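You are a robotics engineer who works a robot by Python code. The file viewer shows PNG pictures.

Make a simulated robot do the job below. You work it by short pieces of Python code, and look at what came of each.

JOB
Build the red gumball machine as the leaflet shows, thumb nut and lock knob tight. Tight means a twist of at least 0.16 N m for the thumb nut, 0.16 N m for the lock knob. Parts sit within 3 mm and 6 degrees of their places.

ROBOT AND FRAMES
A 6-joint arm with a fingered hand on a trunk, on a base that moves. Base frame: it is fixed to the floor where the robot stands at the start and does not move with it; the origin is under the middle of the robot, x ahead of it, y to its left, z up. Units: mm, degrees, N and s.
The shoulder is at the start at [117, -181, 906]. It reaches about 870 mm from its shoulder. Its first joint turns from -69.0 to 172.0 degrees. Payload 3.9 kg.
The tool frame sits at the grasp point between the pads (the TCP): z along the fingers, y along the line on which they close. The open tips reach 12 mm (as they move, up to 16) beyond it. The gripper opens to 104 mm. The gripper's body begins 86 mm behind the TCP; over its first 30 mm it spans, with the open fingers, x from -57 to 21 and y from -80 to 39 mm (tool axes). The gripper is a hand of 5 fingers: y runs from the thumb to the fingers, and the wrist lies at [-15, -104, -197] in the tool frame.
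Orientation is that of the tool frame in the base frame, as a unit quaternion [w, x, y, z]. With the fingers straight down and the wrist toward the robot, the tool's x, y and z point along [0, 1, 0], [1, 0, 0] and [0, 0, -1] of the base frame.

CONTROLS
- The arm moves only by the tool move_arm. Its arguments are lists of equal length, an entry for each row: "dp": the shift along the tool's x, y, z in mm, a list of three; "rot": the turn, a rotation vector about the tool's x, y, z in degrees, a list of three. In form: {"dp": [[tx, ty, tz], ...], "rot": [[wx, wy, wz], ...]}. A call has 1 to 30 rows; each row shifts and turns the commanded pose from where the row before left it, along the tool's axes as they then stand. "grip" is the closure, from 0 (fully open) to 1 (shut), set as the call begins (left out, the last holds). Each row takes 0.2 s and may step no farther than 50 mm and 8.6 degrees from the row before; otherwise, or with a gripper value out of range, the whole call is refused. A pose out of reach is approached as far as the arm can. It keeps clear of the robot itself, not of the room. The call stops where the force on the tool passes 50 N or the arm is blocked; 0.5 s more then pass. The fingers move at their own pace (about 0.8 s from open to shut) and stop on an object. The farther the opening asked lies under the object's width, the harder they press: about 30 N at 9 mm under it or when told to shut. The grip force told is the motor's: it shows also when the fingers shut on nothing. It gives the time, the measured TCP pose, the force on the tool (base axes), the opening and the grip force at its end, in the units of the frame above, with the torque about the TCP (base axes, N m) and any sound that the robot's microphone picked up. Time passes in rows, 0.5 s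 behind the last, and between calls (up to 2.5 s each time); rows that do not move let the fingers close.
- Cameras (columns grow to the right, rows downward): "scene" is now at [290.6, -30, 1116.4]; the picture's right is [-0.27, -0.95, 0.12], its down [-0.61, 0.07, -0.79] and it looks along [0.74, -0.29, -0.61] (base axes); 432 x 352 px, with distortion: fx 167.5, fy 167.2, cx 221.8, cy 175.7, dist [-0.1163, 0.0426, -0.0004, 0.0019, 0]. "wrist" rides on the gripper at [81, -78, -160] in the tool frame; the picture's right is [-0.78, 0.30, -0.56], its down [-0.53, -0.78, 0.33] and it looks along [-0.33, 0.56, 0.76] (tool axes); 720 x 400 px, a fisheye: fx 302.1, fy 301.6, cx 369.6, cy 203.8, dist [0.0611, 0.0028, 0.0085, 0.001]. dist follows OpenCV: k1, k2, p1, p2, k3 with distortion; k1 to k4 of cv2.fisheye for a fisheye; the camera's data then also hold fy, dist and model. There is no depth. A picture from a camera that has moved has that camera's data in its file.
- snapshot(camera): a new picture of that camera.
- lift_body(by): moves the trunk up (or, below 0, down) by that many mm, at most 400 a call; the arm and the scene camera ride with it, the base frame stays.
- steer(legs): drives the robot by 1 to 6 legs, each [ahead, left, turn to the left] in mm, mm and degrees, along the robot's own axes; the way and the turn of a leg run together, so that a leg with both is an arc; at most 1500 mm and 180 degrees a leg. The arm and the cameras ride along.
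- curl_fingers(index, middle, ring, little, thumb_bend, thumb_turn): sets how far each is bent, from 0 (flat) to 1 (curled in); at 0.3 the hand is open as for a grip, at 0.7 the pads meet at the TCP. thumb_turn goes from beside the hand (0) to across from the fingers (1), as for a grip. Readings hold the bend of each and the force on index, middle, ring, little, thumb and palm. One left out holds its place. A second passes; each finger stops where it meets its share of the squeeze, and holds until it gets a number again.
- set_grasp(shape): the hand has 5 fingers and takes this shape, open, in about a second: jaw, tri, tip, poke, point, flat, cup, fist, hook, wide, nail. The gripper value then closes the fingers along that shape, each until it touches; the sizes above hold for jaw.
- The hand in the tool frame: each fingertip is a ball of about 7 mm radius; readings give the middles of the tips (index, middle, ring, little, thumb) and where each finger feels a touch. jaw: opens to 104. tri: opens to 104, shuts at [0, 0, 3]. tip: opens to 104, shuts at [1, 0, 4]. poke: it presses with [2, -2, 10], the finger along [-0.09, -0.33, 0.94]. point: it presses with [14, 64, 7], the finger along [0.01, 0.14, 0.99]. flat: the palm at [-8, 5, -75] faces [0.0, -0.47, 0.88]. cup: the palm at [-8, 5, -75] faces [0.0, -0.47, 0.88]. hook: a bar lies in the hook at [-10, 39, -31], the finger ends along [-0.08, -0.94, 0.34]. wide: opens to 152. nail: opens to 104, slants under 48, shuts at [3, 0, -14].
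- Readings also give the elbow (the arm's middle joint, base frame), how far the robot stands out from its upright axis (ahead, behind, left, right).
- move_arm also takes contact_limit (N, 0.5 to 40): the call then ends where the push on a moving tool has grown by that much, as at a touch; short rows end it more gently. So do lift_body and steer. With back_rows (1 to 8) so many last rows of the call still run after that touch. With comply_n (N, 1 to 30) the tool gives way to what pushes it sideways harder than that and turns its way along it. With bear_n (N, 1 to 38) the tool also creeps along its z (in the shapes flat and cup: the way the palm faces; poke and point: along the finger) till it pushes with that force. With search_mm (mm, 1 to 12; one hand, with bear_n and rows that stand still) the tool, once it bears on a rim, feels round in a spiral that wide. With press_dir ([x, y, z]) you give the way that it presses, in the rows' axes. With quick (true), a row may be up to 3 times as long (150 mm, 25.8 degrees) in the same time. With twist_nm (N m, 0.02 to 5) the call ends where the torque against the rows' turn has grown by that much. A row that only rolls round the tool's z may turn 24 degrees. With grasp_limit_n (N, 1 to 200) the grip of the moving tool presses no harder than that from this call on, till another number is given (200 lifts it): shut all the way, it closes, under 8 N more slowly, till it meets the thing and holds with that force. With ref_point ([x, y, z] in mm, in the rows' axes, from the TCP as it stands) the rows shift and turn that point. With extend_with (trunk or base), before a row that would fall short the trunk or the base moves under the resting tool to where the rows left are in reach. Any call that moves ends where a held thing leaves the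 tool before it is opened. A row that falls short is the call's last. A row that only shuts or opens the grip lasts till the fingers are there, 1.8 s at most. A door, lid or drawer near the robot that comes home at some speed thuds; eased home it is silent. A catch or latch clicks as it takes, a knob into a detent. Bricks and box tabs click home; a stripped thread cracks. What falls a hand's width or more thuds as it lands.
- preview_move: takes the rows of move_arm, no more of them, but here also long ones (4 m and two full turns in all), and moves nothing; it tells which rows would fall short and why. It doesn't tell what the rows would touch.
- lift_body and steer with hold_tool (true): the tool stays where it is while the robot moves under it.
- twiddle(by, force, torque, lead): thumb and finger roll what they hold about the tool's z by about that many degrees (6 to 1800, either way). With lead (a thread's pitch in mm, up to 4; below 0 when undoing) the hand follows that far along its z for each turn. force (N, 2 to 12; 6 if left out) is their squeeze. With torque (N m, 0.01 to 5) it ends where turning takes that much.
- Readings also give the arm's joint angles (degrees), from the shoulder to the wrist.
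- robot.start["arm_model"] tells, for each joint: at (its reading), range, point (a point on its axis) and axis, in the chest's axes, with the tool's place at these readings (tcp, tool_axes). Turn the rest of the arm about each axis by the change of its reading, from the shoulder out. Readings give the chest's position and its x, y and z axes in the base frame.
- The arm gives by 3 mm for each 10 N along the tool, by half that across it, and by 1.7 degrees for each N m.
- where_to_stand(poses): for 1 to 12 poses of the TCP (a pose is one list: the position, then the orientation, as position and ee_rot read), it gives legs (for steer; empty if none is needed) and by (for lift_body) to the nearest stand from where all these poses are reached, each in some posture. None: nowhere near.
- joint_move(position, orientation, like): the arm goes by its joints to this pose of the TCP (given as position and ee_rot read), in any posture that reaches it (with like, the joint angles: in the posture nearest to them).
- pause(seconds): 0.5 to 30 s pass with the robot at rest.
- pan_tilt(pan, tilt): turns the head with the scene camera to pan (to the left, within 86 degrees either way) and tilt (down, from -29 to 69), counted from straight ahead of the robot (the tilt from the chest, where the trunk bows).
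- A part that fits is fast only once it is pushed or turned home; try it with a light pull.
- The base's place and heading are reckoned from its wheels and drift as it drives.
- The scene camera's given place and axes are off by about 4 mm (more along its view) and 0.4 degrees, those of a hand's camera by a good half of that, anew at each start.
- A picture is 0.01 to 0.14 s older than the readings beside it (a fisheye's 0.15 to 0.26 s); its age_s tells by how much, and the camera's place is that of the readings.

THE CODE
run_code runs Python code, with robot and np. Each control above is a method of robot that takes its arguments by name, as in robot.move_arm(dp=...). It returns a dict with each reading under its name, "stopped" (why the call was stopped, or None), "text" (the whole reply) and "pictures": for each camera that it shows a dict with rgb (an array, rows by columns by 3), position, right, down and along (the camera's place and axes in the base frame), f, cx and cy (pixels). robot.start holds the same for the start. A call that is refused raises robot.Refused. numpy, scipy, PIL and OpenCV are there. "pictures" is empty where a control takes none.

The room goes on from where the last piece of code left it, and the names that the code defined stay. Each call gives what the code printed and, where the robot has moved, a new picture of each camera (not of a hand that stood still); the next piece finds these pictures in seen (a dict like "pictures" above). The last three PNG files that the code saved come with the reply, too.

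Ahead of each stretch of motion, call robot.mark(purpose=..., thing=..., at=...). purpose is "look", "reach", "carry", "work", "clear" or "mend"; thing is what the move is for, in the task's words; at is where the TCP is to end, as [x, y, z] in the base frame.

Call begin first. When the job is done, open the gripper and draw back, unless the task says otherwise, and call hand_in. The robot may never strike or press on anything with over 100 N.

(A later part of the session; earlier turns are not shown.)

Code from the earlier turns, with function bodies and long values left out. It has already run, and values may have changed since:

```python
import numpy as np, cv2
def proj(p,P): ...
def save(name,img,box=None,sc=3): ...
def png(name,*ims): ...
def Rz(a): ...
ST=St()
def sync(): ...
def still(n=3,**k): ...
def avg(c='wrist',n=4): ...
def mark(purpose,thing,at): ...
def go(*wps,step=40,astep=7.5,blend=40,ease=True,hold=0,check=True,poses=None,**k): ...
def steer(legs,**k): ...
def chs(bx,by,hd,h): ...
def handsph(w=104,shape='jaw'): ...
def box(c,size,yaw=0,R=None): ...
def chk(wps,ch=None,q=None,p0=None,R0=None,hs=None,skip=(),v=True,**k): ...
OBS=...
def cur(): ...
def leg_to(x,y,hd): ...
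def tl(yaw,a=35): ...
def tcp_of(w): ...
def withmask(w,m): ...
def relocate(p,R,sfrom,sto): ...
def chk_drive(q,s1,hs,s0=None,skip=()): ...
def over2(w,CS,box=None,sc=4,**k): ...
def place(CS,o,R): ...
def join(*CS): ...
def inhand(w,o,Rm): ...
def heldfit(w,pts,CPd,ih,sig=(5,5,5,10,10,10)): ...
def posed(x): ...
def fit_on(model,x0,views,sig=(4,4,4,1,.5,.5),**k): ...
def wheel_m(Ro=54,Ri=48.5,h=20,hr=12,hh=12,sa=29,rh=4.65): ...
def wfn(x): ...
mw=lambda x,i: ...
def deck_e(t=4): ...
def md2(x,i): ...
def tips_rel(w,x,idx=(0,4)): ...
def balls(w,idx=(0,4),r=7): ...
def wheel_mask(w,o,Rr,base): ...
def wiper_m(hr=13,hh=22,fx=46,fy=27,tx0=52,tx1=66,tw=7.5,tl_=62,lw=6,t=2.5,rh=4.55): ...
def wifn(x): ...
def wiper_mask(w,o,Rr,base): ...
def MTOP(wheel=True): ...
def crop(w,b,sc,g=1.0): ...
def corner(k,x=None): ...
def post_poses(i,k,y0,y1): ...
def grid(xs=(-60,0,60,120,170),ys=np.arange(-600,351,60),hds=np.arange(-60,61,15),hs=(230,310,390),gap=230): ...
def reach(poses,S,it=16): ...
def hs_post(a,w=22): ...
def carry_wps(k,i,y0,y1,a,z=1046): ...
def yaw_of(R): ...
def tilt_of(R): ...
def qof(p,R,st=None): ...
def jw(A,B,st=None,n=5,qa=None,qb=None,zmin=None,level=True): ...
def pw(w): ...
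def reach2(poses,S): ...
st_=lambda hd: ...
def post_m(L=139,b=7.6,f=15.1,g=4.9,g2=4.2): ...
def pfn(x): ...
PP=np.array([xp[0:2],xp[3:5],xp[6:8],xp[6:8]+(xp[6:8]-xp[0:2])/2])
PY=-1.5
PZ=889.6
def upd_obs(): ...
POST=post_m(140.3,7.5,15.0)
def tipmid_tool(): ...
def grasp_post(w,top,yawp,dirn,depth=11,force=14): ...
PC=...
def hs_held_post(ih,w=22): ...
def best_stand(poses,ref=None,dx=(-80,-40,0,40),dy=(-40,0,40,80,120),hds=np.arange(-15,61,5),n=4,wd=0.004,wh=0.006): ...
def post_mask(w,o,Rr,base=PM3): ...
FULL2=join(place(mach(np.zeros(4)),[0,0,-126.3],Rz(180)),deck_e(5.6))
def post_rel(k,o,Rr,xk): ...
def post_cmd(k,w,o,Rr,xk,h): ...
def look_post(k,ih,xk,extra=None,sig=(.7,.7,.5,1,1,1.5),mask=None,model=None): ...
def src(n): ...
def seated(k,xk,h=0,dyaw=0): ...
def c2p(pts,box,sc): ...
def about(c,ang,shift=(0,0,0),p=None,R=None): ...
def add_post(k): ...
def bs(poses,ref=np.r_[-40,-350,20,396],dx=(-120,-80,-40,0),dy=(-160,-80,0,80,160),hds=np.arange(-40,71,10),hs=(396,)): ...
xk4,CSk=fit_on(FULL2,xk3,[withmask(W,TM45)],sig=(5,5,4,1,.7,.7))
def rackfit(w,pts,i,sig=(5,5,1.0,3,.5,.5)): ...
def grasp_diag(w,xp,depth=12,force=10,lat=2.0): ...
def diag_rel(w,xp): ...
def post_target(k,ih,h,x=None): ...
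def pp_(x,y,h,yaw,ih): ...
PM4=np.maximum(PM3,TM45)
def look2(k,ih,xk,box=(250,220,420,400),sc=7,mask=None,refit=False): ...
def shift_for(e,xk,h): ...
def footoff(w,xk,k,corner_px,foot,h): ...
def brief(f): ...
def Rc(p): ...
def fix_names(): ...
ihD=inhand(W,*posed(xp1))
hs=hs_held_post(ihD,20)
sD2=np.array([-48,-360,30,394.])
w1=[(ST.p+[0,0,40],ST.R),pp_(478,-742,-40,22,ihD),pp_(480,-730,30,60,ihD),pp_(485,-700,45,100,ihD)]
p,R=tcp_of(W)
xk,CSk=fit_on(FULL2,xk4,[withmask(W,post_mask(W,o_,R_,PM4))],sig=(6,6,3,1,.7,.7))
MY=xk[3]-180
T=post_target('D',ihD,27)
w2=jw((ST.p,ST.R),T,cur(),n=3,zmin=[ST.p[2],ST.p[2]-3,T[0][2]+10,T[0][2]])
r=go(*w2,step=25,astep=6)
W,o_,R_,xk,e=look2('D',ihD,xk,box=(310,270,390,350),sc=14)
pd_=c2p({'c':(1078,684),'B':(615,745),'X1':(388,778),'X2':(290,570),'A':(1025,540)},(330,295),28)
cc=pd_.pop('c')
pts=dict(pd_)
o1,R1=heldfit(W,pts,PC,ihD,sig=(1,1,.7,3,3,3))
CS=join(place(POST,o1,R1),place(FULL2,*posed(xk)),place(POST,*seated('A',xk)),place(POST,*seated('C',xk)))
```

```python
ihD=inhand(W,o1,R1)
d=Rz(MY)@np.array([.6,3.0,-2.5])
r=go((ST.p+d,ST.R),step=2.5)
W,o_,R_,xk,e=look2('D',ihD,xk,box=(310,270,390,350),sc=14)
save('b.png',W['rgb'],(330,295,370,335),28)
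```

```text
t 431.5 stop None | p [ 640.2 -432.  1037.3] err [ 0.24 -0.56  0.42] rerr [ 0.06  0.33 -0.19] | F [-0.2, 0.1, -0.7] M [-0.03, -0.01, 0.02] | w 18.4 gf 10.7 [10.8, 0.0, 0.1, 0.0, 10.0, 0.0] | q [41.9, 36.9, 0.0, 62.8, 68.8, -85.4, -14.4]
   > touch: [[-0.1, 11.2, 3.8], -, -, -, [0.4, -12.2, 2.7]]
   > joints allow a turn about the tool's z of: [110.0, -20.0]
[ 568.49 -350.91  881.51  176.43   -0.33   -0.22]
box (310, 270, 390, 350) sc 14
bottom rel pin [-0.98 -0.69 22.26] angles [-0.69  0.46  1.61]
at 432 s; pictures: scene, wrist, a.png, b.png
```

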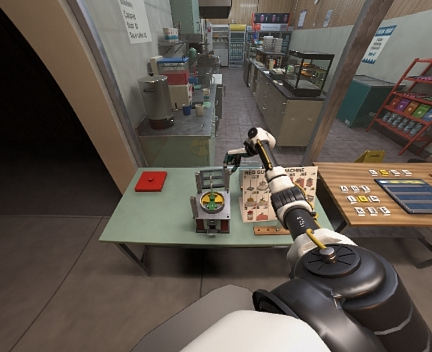

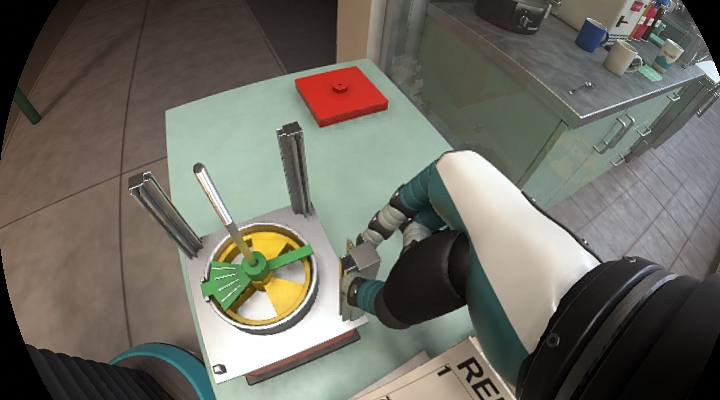

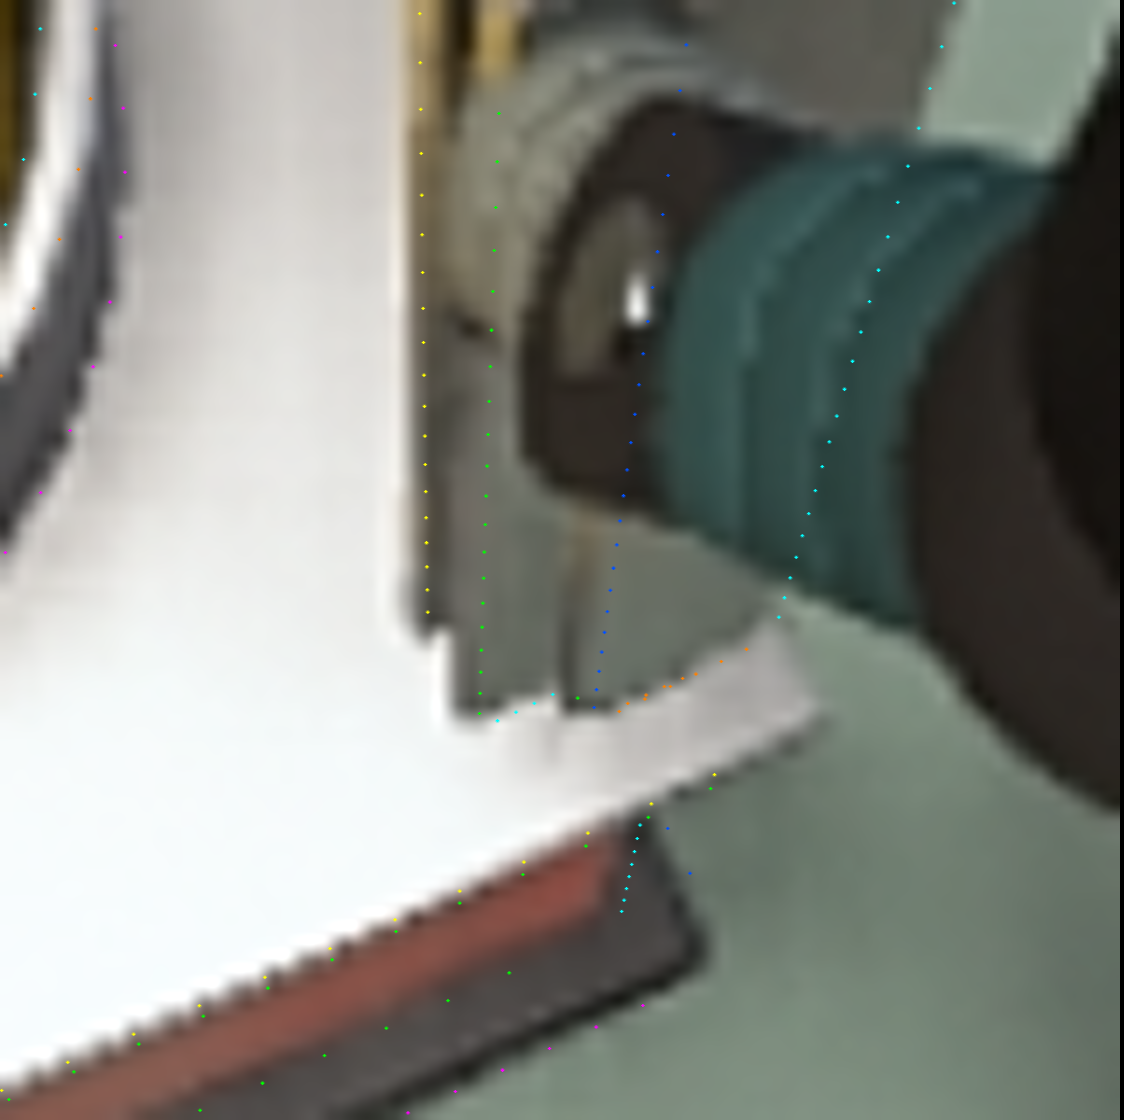

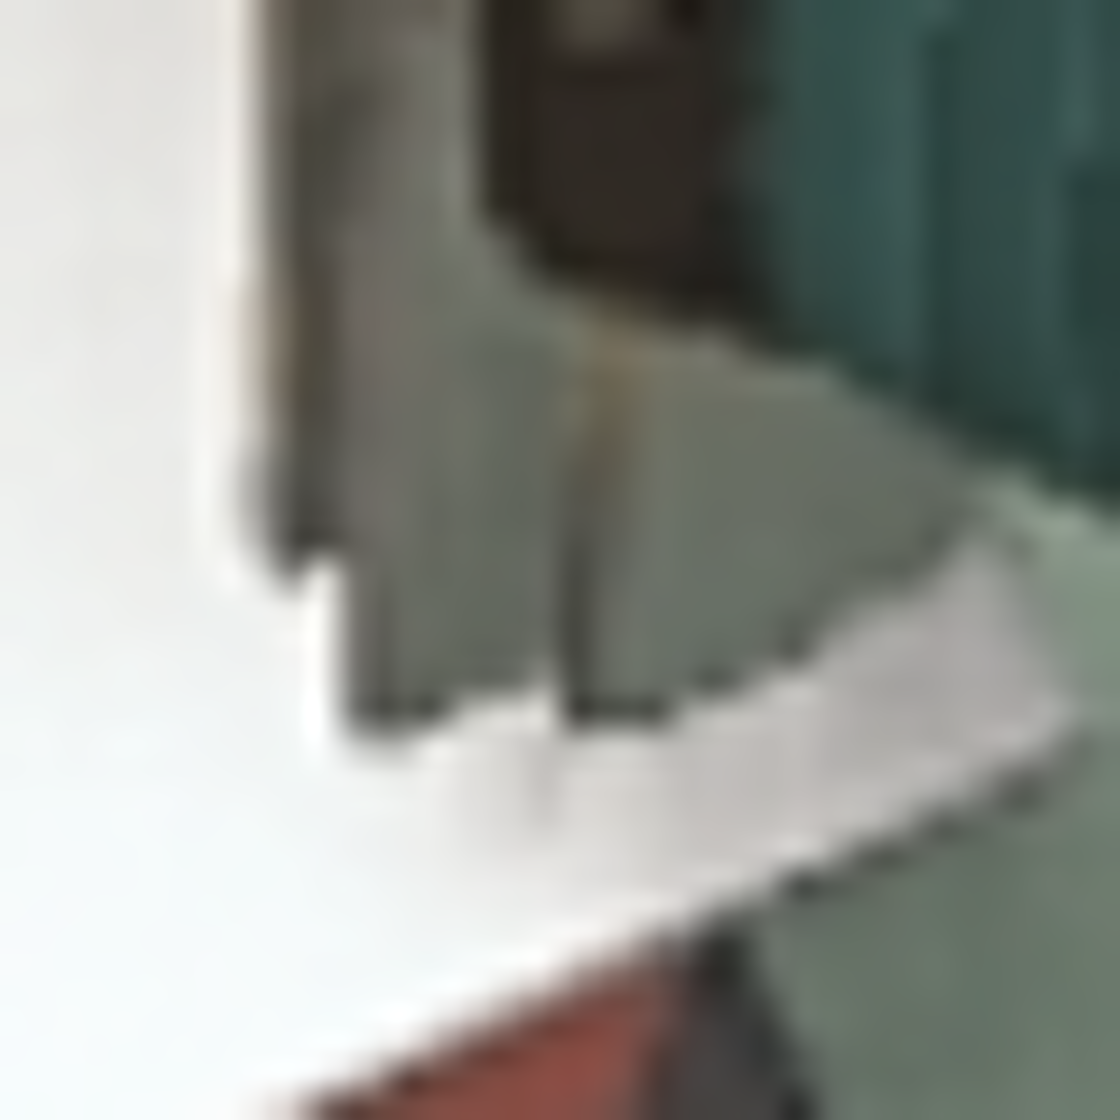

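```python
pd_=c2p({'c':(1100,715),'B':(575,738),'X1':(345,762),'X2':(258,565),'A':(985,520)},(330,295),28); cc=pd_.pop('c')
for h in (20,23): footoff(W,xk,'D',cc,pd_,h)
pts=dict(pd_); pts.update(c2p({'c':(311,310),'d':(474,243),'a':(570,400),'b':(393,482)},(310,210),8))
o1,R1=heldfit(W,pts,PC,ihD,sig=(1,1,.7,3,3,3)); e,a=post_rel('D',o1,R1,xk)
```

```text
D 20 post centre from deck corner (post axes) [[13.7, -11.8], [14.3, -11.1], [14.1, -10.9], [11.4, -12.8]] [ 13.37 -11.65]  corner rel centre [-89.5  88.8]
D 23 post centre from deck corner (post axes) [[14.1, -11.2], [14.5, -10.6], [14.3, -10.2], [11.9, -12.3]] [ 13.71 -11.06]  corner rel centre [-89.5  88.8]
corners x [-0.1  -0.01  0.23  0.42  0.42  0.17] res 1.5
held [ 640.68 -431.43 1045.03] [  0.6   -0.66 178.21]
bottom rel pin [-2.11  0.19 22.5 ] angles [-0.28  0.9   1.78]
at 432 s; pictures: none, as the robot has not moved
```

```python
ihD=inhand(W,o1,R1)
p0=ST.p.copy(); d=Rz(MY)@np.array([1.7,.3,0])
r=go((p0+d+[0,0,-.5],ST.R),(p0+d+[0,0,-27],ST.R),step=2.5,blend=.3,contact_limit=4)
print(ST.p-p0)
W,o_,R_,xk,e=look2('D',ihD,xk,box=(310,270,390,350),sc=14)
save('b.png',W['rgb'],(330,295,370,335),28)
```

```text
t 434.9 stop stopped in row 13: the force on the tool changed by as much as was asked; the commanded pose now lies on the row's line, as far along as the tool got | p [ 643.3 -432.1 1012.6] err [ 1.62 -0.87  2.72] rerr [ 0.19  0.27 -0.12] | F [0.7, -0.3, 1.4] M [-0.03, 0.01, 0.01] | w 18.4 gf 11.0 [11.0, 0.0, 0.0, 0.0, 10.4, 0.1] | q [42.5, 35.6, 0.0, 57.9, 67.9, -83.4, -18.4]
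   > touch: [[0.5, 11.3, 4.1], -, -, -, [-0.5, -11.5, 2.2]]
   > joints allow a turn about the tool's z of: [110.0, -10.0]
   > stopped in row 13: the force on the tool changed by as much as was asked; the commanded pose now lies on the row's line, as far along as the tool got
[  3.34  -0.66 -24.28]
[ 567.52 -351.25  881.27  176.49   -0.34    0.17]
box (310, 270, 390, 350) sc 14
bottom rel pin [ 0.68  0.69 -1.92] angles [-0.26  0.54  1.62]
at 435 s; pictures: scene, wrist, a.png, b.png
```

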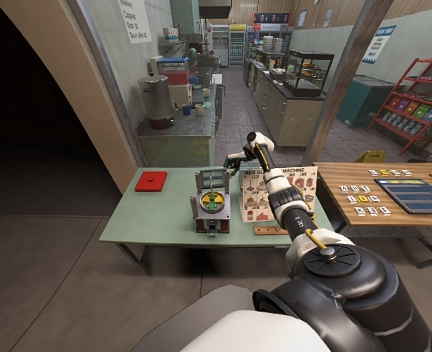

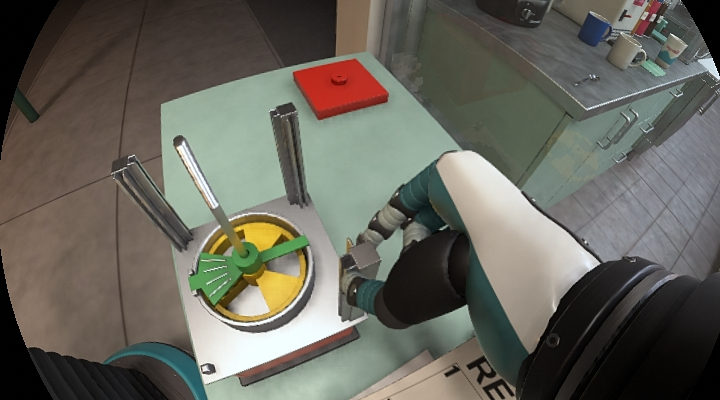

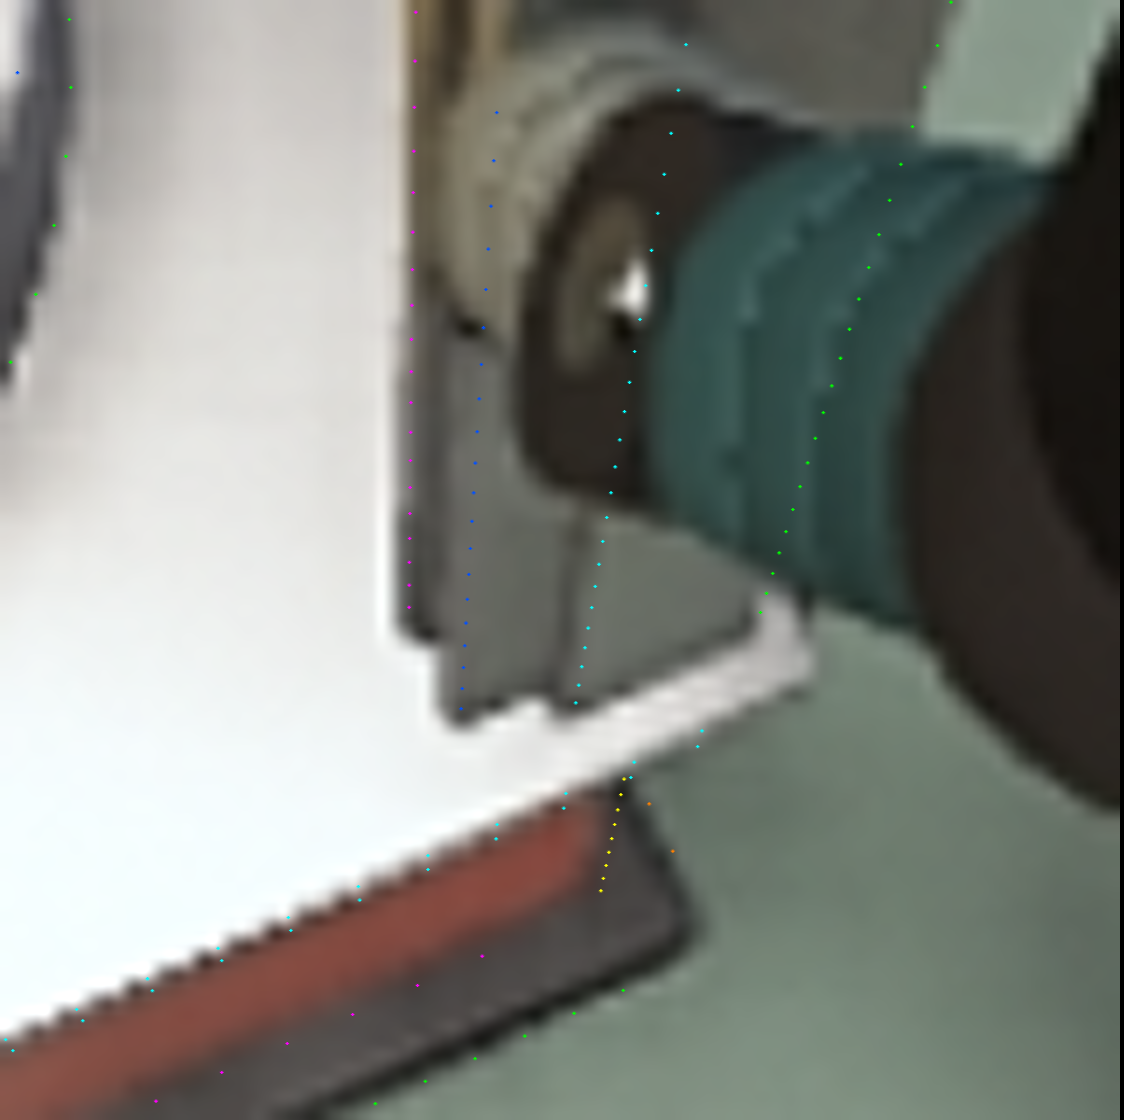

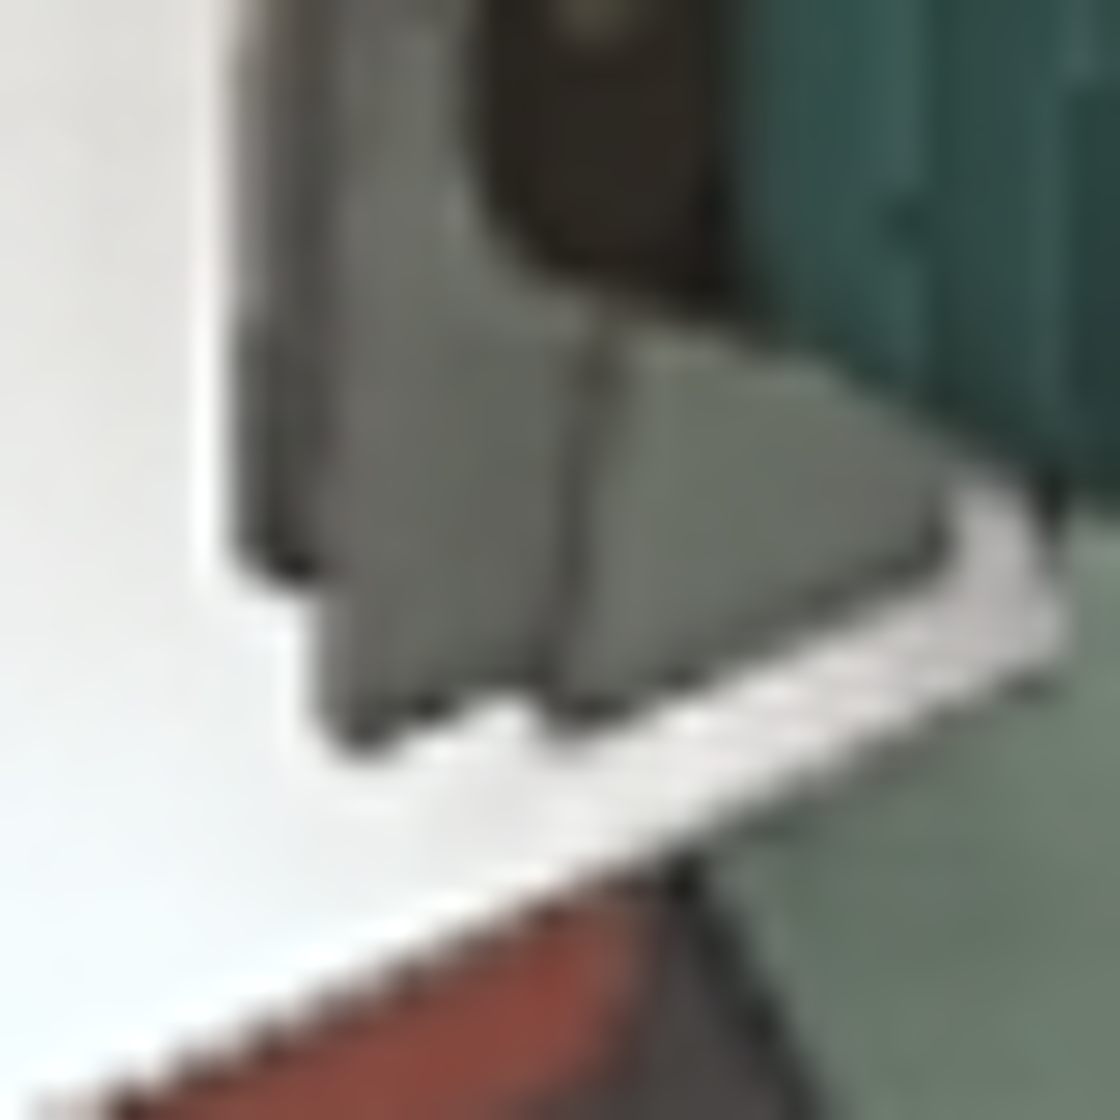

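```python
mark('clear','post',ST.p+[0,0,45])
r=still(2,grip=1-42/104)
W=avg('wrist',4); WD2=W
add_post('D')
CS=join(place(FULL2,*posed(xk)),*[place(POST,*seated(k,xk)) for k in 'ACD'])
png('a.png',over2(W,CS,(100,90,400,400),4))
c=corner('B')
for t in (-4,-10,-16):
    print('pick',t); best_stand([(np.r_[PP[2],PZ-8],tl(43.5,t)),(np.r_[PP[2],PZ+60],tl(43.5,t))],ref=cur(),dx=(-20,0),dy=(-40,0),hds=np.arange(-10,31,3),n=2)
    print('place',t); best_stand([(np.r_[c,1010],tl(135+MY,t)),(np.r_[c,1055],tl(135+MY,t))],ref=cur(),dx=(-20,0),dy=(-40,0),hds=np.arange(15,51,3),n=2)
```

```text
t 436.4 stop None | p [ 642.1 -431.2 1010.9] err [-1.2  0.9 -1.7] rerr [0. 0. 0.] | F [-0.3, 0.2, 0.7] M [0.0, 0.03, 0.02] | w 42.6 gf 0.0 [0.0, 0.0, 0.0, 0.0, 0.0, 0.0] | q [42.5, 35.5, 0.0, 57.9, 67.8, -83.4, -18.4]
   > mean force: [0.15, -0.19, 0.22]
   > joints allow a turn about the tool's z of: [110.0, -10.0]
box (100, 90, 400, 400) sc 4
pick -4
[ -45. -361.    8.  394.] 0.13 [0. 0.] [  8.  37.  89.  57. -66. -41.]
[ -45. -361.    5.  394.] 0.15 [0. 0.] [ 13.  32.  87.  54. -70. -44.]
place -4
[ -45. -401.   39.  394.] 0.88 [0.3 0.7] [ 14.  52. 103.  92. -99. -74.]
[ -45. -361.   36.  394.] 1.16 [0.4 1.1] [  14.   53.  101.   93. -101.  -77.]
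pick -10
[ -45. -361.    8.  394.] 0.13 [0. 0.] [  5.  36.  93.  51. -62. -40.]
[ -45. -361.    5.  394.] 0.15 [0. 0.] [ 10.  31.  91.  48. -66. -44.]
place -10
[ -45. -361.   33.  394.] 0.53 [0.2 0.5] [ 14.  50. 103.  91. -99. -81.]
[ -45. -401.   36.  394.] 0.58 [0.  0.4] [ 14.  48. 105.  89. -97. -77.]
pick -16
[ -45. -361.    8.  394.] 0.13 [0. 0.] [  2.  35.  97.  44. -58. -39.]
[ -45. -361.    5.  394.] 0.15 [0. 0.] [  7.  30.  94.  42. -62. -44.]
place -16
[ -65. -401.   33.  394.] 0.20 [0. 0.] [ 18.  43. 102.  84. -99. -84.]
[ -45. -361.   30.  394.] 0.24 [0.  0.2] [ 15.  47. 105.  88. -97. -85.]
at 436 s; pictures: scene, wrist, a.png
```

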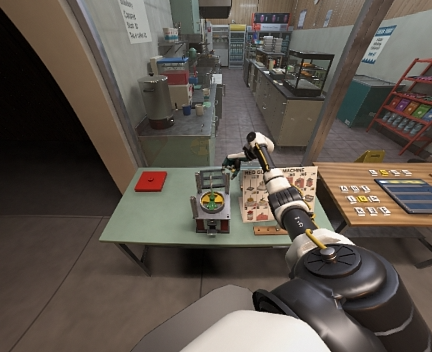

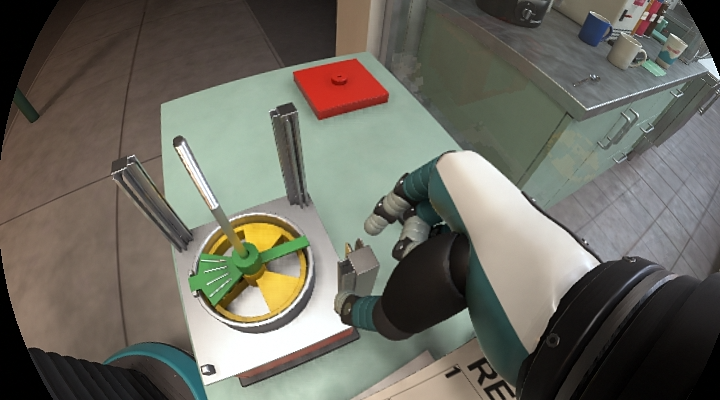

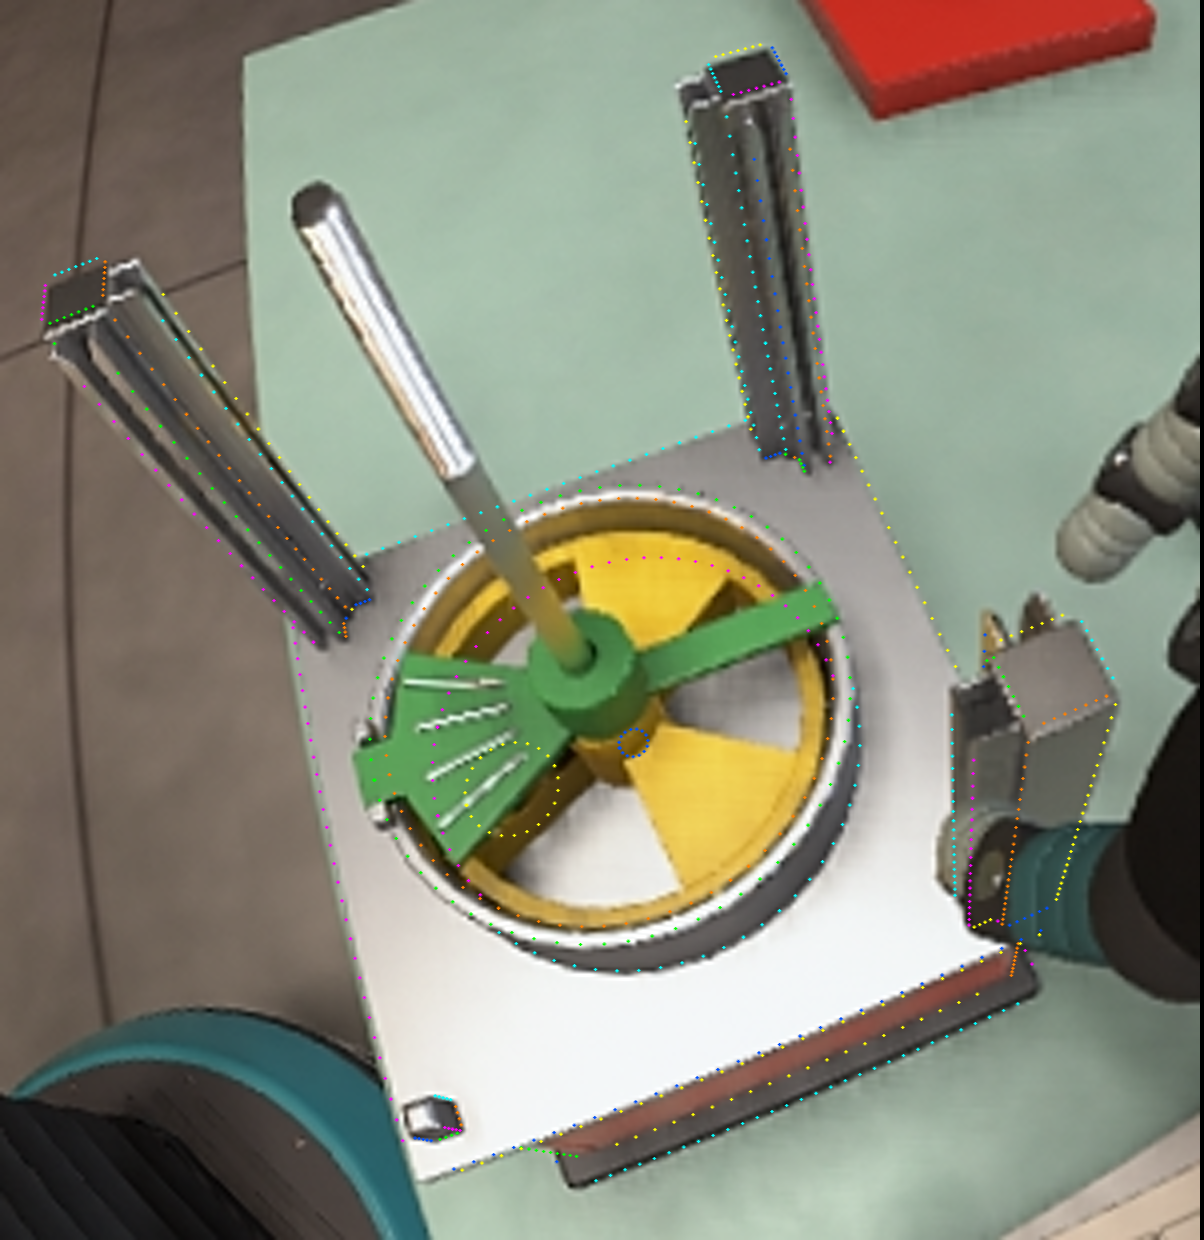

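```python
sB=np.array([-45.1,-361.4,8,394.])
hs=handsph(42,'tip')
w1=[(ST.p+[0,0,28],ST.R),(ST.p+[-8,-8,50],tl(42,22))]
r1=chk(w1,hs=hs,skip=('postD',))
chk_drive(r1['q'],sB,hs)
p2,R2=relocate(*w1[-1],cur(),sB); print(p2,yaw_of(R2))
PP[2]=PP[2]+[-1.5,0]
pre=(np.r_[PP[2],PZ+45],tl(43,-14))
def blendw(A,B,n,zs,st=None):
    w=jw(A,B,st,n=n,zmin=zs,level=False); return w
w2=blendw((p2,R2),pre,3,[1061,1035,985,935],sB); pw(w2)
r2=chk(w2,ch=chs(*sB),q=r1['q'],p0=p2,R0=R2,hs=hs)
```

```text
err 0.0 sv 49 margin 29 dq 11 q [ 38.  39.  76.  64. -86.  -9.] {'leaflet': (34, 33), 'rod': (97, 21), 'ring': (100, 37), 'pin1-1': (107, 37)}
drive {'postD': (34, 21), 'leaflet': (65, 27), 'rod': (96, 21), 'postC': (120, 21)} basepen 0
[ 559.67 -682.94 1062.6 ] 20.60000000000001
[((537, -693, 1035), 25), ((508, -697, 985), 33), ((474, -691, 934), 43)]
err 0.0 sv 67 margin 29 dq 6 q [  2.  41. 103.  48. -63. -31.] {'posts': (36, 21), 'leaflet': (116, 21), 'table': (183, 21), 'deckp': (220, 19)}
at 436 s; pictures: none, as the robot has not moved
```

```python
r=go(*w1,step=25,blend=12)
mark('reach','post',np.r_[PP[2],PZ-8])
r=steer([leg_to(*sB[:3])])
sync(); print(cur())
w2=blendw((ST.p,ST.R),pre,3,[1061,1035,985,935])
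r2=chk(w2,hs=hs)
if r2['cl']>20 and r2['err']<1: r=go(*w2)
W=avg('wrist',4); W2p=W
png('a.png',over2(W,place(POST,np.r_[PP[2],PZ],Rz(PY)),(230,220,370,320),9))
```

```text
t 437.7 stop None | p [ 635.2 -440.2 1061. ] err [-0.1 -0.1 -1.6] rerr [-0.13 -0.25  0.28] | F [0.4, 0.1, 0.2] M [-0.05, 0.01, -0.02] | w 42.8 gf 0.0 [0.0, 0.1, 0.0, 0.0, 0.1, 0.0] | q [37.5, 38.7, 0.0, 76.1, 63.8, -86.1, -9.2]
   > joints allow a turn about the tool's z of: [130.0, -40.0]
t 439.1 stop None | p [ 558.6 -681.8 1062.5] err [0. 0. 0.] rerr [0. 0. 0.] | F [-0.4, -0.3, 0.1] M [0.03, -0.01, -0.01] | w 42.8 gf 0.0 [0.1, 0.0, 0.0, 0.0, 0.0, 0.0] | q [37.4, 38.8, 0.0, 76.2, 64.0, -86.0, -9.1]
   base [-40.9, -360.7, 8.0] chest [-74.1, -368.1, 1344.0] out [607.0, 319.0, 284.0, 560.0]
[ -40.9 -360.7    8.   394. ]
err 0.0 sv 67 margin 29 dq 6 q [  3.  40. 103.  47. -64. -32.] {'posts': (36, 21), 'leaflet': (117, 21), 'table': (183, 21), 'deckp': (220, 19)}
t 440.8 stop None | p [ 473.2 -692.5  933.3] err [-1.41 -1.07 -1.3 ] rerr [ 0.1  -0.19  0.14] | F [0.1, 0.9, 0.1] M [-0.01, 0.03, 0.0] | w 42.2 gf 0.1 [0.0, 0.0, 0.0, 0.1, 0.0, 0.1] | q [3.0, 39.9, 0.0, 102.9, 47.3, -63.9, -32.3]
   > joints allow a turn about the tool's z of: [180.0, -70.0]
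box (230, 220, 370, 320) sc 9
at 441 s; pictures: scene, wrist, a.png
```

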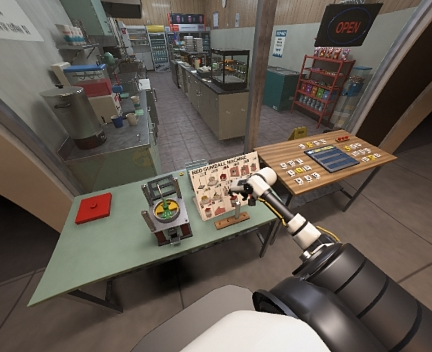

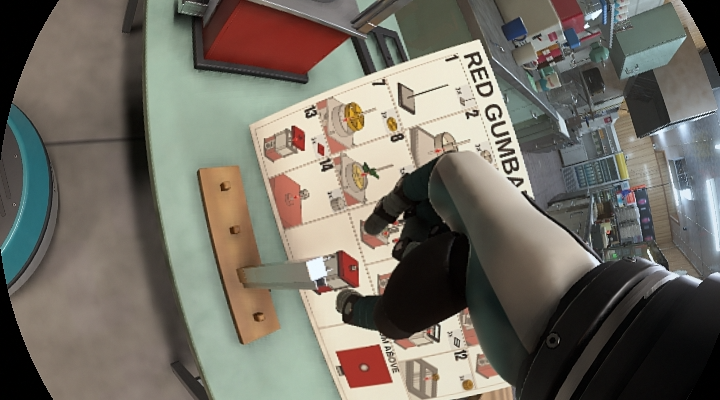

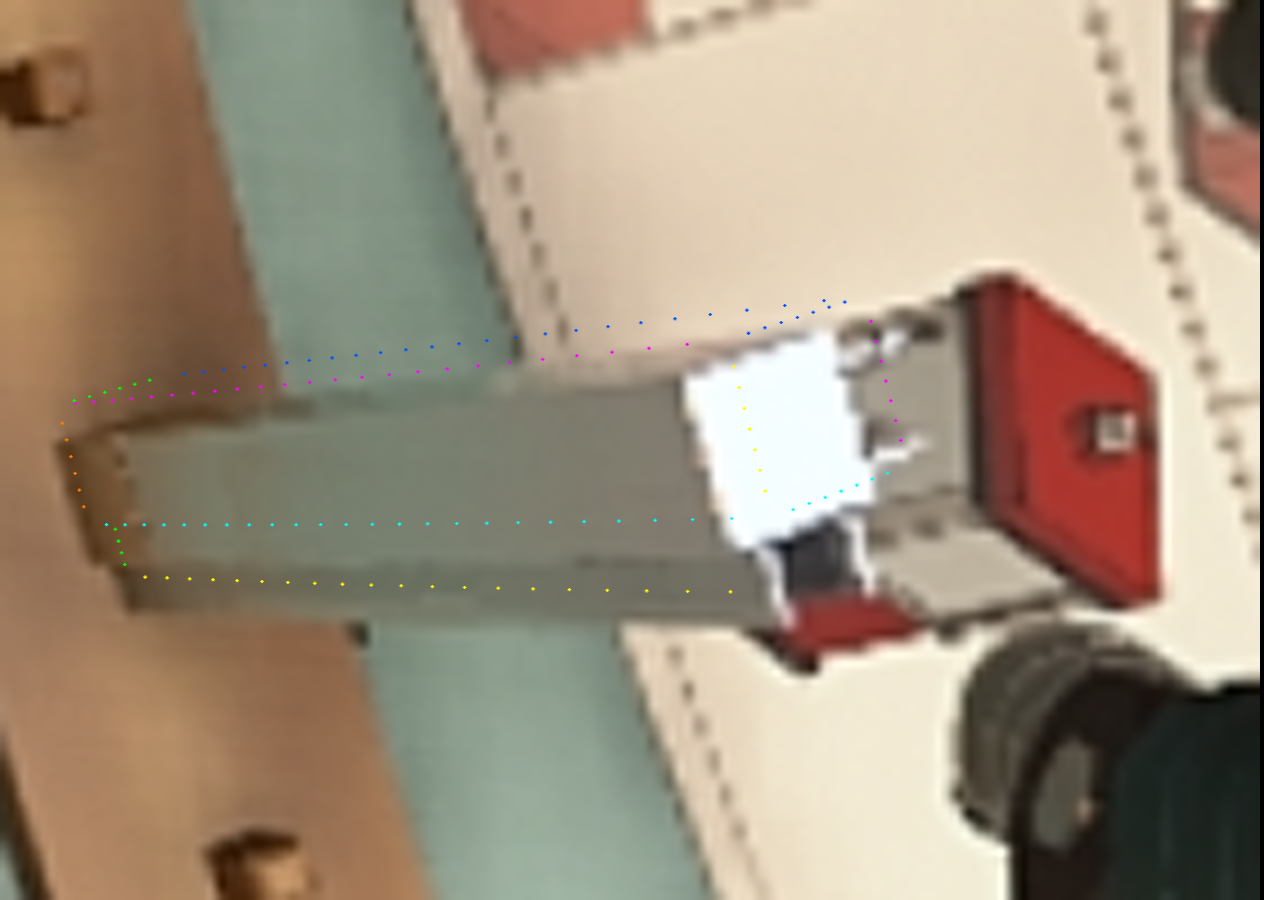

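```python
pts=c2p({'a':(682,378),'b':(830,330),'c':(875,500),'d':(733,550),'A':(55,440),'D':(90,565),'Y1':(128,610),'y1':(783,628),'y2':(872,595),'x2':(925,440)},(230,220),9)
xp=rackfit(W,pts,2,sig=(8,8,2.5,3,.8,.8)); diag_rel(W,xp)
o_,R_=posed(xp)
print({k:np.round(proj(W,o_+R_@np.array(PC[k])).ravel()-pts[k],1).tolist() for k in pts})
```

```text
corners x [ 471.2  -693.34  887.82   -1.16   -1.01   -1.1 ] res 0.5
along,lat,z [ 4.04  1.65 43.07] yaw 44.27842700011748
{'a': [0.4, -0.2], 'b': [-0.4, -0.1], 'c': [-0.3, -0.1], 'd': [0.1, 0.4], 'A': [0.1, 0.2], 'D': [-0.3, -0.5], 'Y1': [0.0, 0.2], 'y1': [0.3, 0.1], 'y2': [-0.3, -0.1], 'x2': [0.4, 0.1]}
at 441 s; pictures: none, as the robot has not moved
```

```python
W=grasp_diag(W2p,xp,lat=1.6)
png('a.png',over2(W,place(POST,*posed(xp)),(245,220,405,320),8))
```

```text
move [ -2.95  -2.76 -55.07]
t 443.5 stop None | p [ 472.5 -695.1  877.8] err [ 0.84 -0.91 -1.73] rerr [0.09 0.07 0.12] | F [-0.1, -0.1, 0.2] M [0.0, -0.02, -0.01] | w 42.2 gf 0.0 [0.1, 0.0, 0.1, 0.0, 0.0, 0.1] | q [2.8, 35.0, 0.0, 94.9, 46.0, -58.8, -39.5]
   > joints allow a turn about the tool's z of: [210.0, -130.0]
box (245, 220, 405, 320) sc 8
at 443 s; pictures: scene, wrist, a.png
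```

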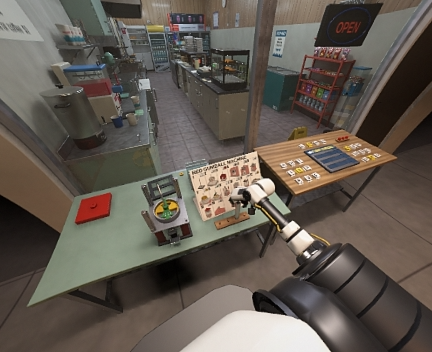

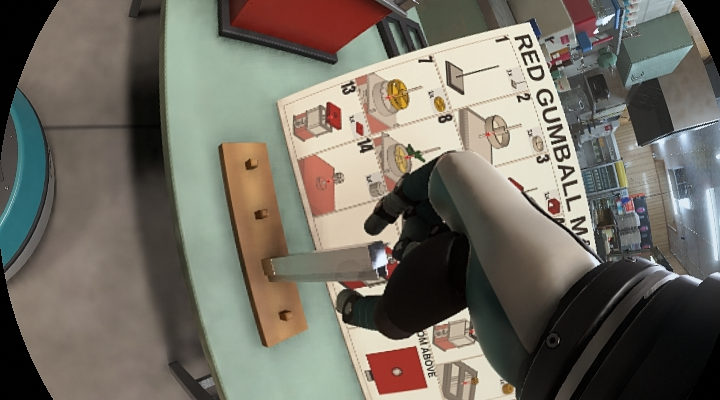

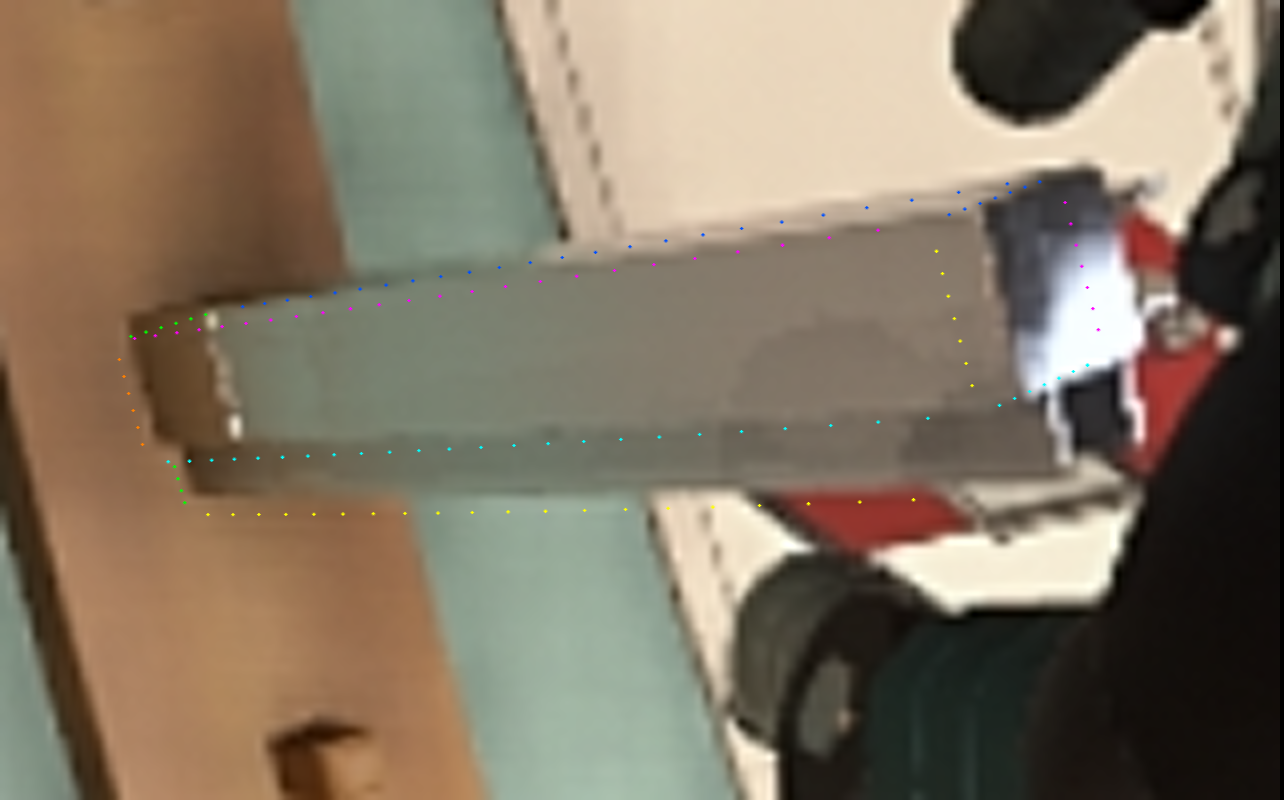

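```python
pts=c2p({'a':(980,205),'b':(1100,165),'c':(1145,355),'d':(1024,400),'A':(127,320),'D':(158,440),'Y1':(190,493),'y1':(1065,472),'y2':(1142,448),'x1':(1165,178)},(245,220),8)
xp1=rackfit(W,pts,2,sig=(8,8,2.5,3,.8,.8)); m=diag_rel(W,xp1)
o_,R_=posed(xp1)
print({k:np.round(proj(W,o_+R_@np.array(PC[k])).ravel()-pts[k],1).tolist() for k in pts})
print(tcp_of(W)[0],tcp_of(W2p)[0])
```

```text
corners x [ 475.36 -693.62  888.79   -2.89   -0.07   -0.05] res 1.1
along,lat,z [ -3.36   0.92 -14.31] yaw 45.9283412565266
{'a': [-0.2, 0.1], 'b': [0.2, 0.1], 'c': [-0.3, -1.0], 'd': [-0.2, -0.4], 'A': [-0.1, -0.2], 'D': [-0.4, 0.1], 'Y1': [0.4, 0.2], 'y1': [0.4, 1.1], 'y2': [-0.1, -0.2], 'x1': [0.1, 0.4]}
[ 473.74 -695.67  878.07] [ 475.51 -690.84  934.48]
at 443 s; pictures: none, as the robot has not moved
```

```python
d=Rz(xp1[3]+45)@np.array([-m[0],-m[1]-1.7,1.0]); print(d)
go((ST.p+d,ST.R),step=2.5,blend=1)
r=still(1,grip=1,grasp_limit_n=11); r=still(3); print(r['fingertips'],r['touch'])
W=avg('wrist',4)
png('a.png',over2(W,place(POST,*posed(xp1)),(245,220,405,320),8))
```

```text
[3.02 1.67 1.  ]
t 444.3 stop None | p [ 475.  -692.9  878.7] err [ 0.32 -0.38 -1.83] rerr [0.09 0.07 0.12] | F [-1.0, -0.3, 0.1] M [-0.03, 0.01, 0.0] | w 42.2 gf 0.1 [0.0, 0.0, 0.0, 0.1, 0.0, 0.0] | q [3.3, 34.5, 0.0, 94.7, 45.6, -59.3, -39.6]
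   > joints allow a turn about the tool's z of: [210.0, -130.0]
t 446.1 stop None | p [ 475.1 -692.7  878.6] err [ 0.42 -0.18 -1.93] rerr [0.09 0.07 0.12] | F [-0.1, 0.1, -1.3] M [-0.02, -0.03, -0.01] | w 17.8 gf 4.6 [5.4, 0.0, 0.0, 0.0, 5.2, 0.0] | q [3.3, 34.5, 0.0, 94.7, 45.6, -59.2, -39.6]
   > mean force: [-0.05, 0.31, 0.17]
   > touch: [[0.3, 9.8, 3.8], -, -, -, [-0.5, -14.2, 3.1]]
   > joints allow a turn about the tool's z of: [210.0, -130.0]
t 446.9 stop None | p [ 475.  -692.7  878.7] err [ 0.32 -0.18 -1.83] rerr [0.09 0.07 0.12] | F [0.8, 0.9, -0.5] M [0.0, -0.01, 0.0] | w 17.4 gf 4.8 [5.3, 0.0, 0.0, 0.0, 5.0, 0.0] | q [3.3, 34.5, 0.0, 94.7, 45.6, -59.3, -39.6]
   > mean force: [-0.17, -0.02, 0.03]
   > touch: [[1.4, 9.7, 4.1], -, -, -, [-0.5, -12.4, 2.5]]
   > joints allow a turn about the tool's z of: [210.0, -130.0]
[[0.9, 14.0, 4.3], [-7.3, -2.9, -57.5], [-25.2, -6.0, -64.5], [-37.4, -5.8, -69.7], [-0.5, -18.9, 3.5]] [[1.4, 9.7, 4.1], None, None, None, [-0.5, -12.4, 2.5]]
box (245, 220, 405, 320) sc 8
at 447 s; pictures: scene, wrist, a.png
```

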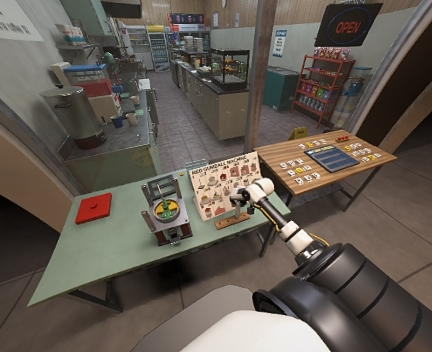

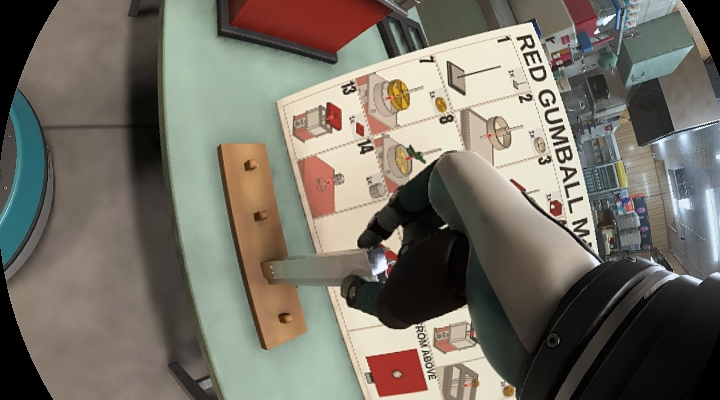

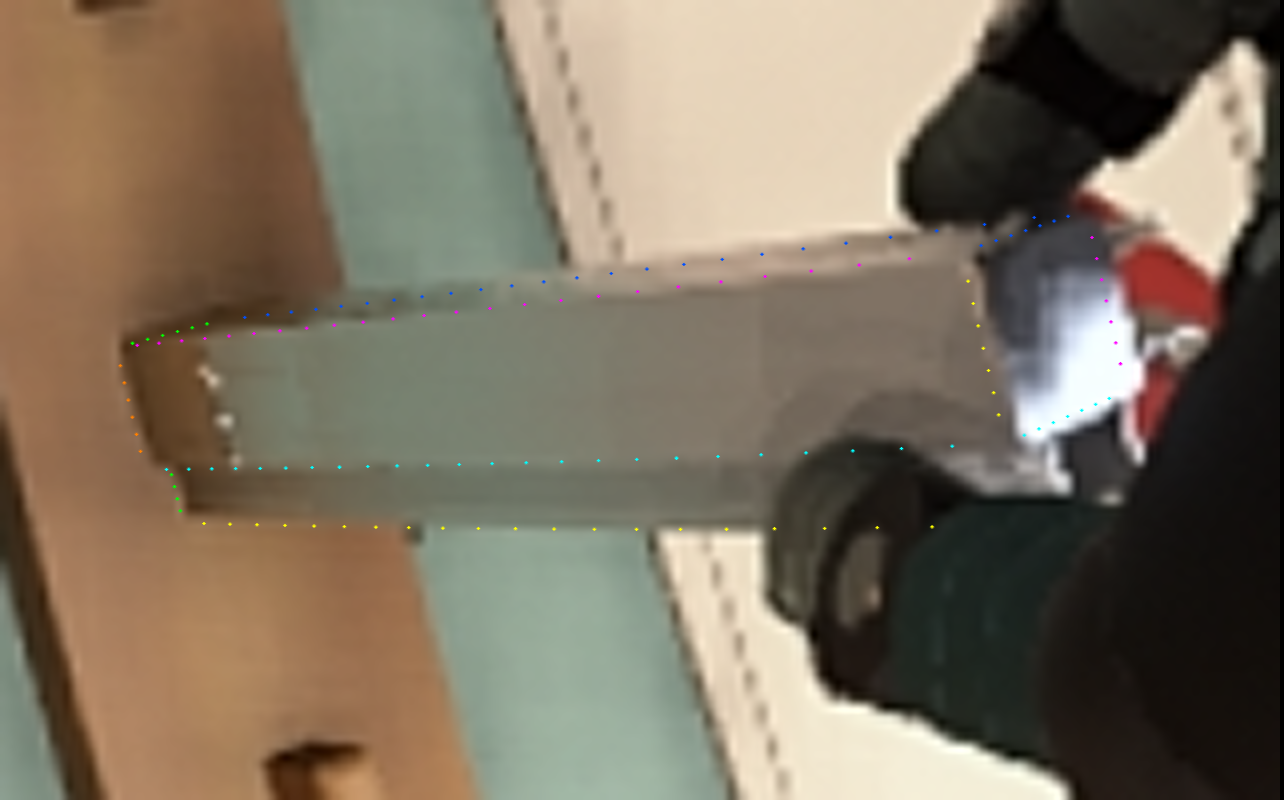

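```python
ihB=inhand(W,*posed(xp1)); print(ihB)
hs=hs_held_post(ihB,20)
OBS.pop('posts',None); OBS['rack']=box([476,-667,745],[50,200,30],-2.9)
MC=np.array([567.5,-351.2]); MY=-3.4; upd_obs(); [add_post(k) for k in 'ACD']
sB2=np.r_[cur()[:2],30,394.]
T=post_target('B',ihB,26); print(T[0],yaw_of(T[1]),tilt_of(T[1]))
w1=[(ST.p+[0,0,45],ST.R),pp_(465,-680,-30,18,ihB),pp_(440,-660,25,45,ihB),pp_(425,-640,38,62,ihB)]; pw(w1)
r1=chk(w1,hs=hs,skip=('rack','table'))
chk_drive(r1['q'],sB2,hs)
p2,R2=relocate(*w1[-1],cur(),sB2); print(p2,yaw_of(R2))
w2=[T]
r2=chk(w2,ch=chs(*sB2),q=r1['q'],p0=p2,R0=R2,hs=hs)
r3=chk([(T[0]-[0,0,28],T[1])],ch=chs(*sB2),q=r2['q'],p0=T[0],R0=T[1],hs=handsph(42,'tip'))
```

```text
(array([-2.92, -0.67, -8.79]), array([[-0.7 ,  0.68, -0.24],
       [ 0.69,  0.72,  0.  ],
       [ 0.17, -0.16, -0.97]]))
[ 484.3  -424.16 1036.57] 132.61012163314462 -13.716516427854943
[((474, -692, 925), 43), ((464, -679, 980), 64), ((439, -659, 1035), 91), ((424, -639, 1048), 108)]
err 0.0 sv 57 margin 14 dq 8 q [  20.   50.  103.   92. -101.  -81.] {'leaflet': (53, 44), 'deckp': (204, 44), 'pin-1-1': (209, 44), 'body': (214, 44)}
drive {'pin-1-1': (21, 44), 'deckp': (35, 44), 'ring': (37, 44), 'body': (44, 44)} basepen 0
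[ 494.68 -445.09 1048.57] 130.01012163314462
err 0.0 sv 59 margin 14 dq 5 q [  18.   47.  106.   90. -101.  -81.] {'pin-1-1': (7, 44), 'deckp': (25, 44), 'body': (33, 44), 'ring': (37, 44)}
err 0.0 sv 65 margin 14 dq 3 q [  16.   45.  104.   87. -101.  -84.] {'rod': (64, 31), 'ring': (96, 37), 'pin-1-1': (102, 21), 'postD': (105, 33)}
at 447 s; pictures: none, as the robot has not moved
```

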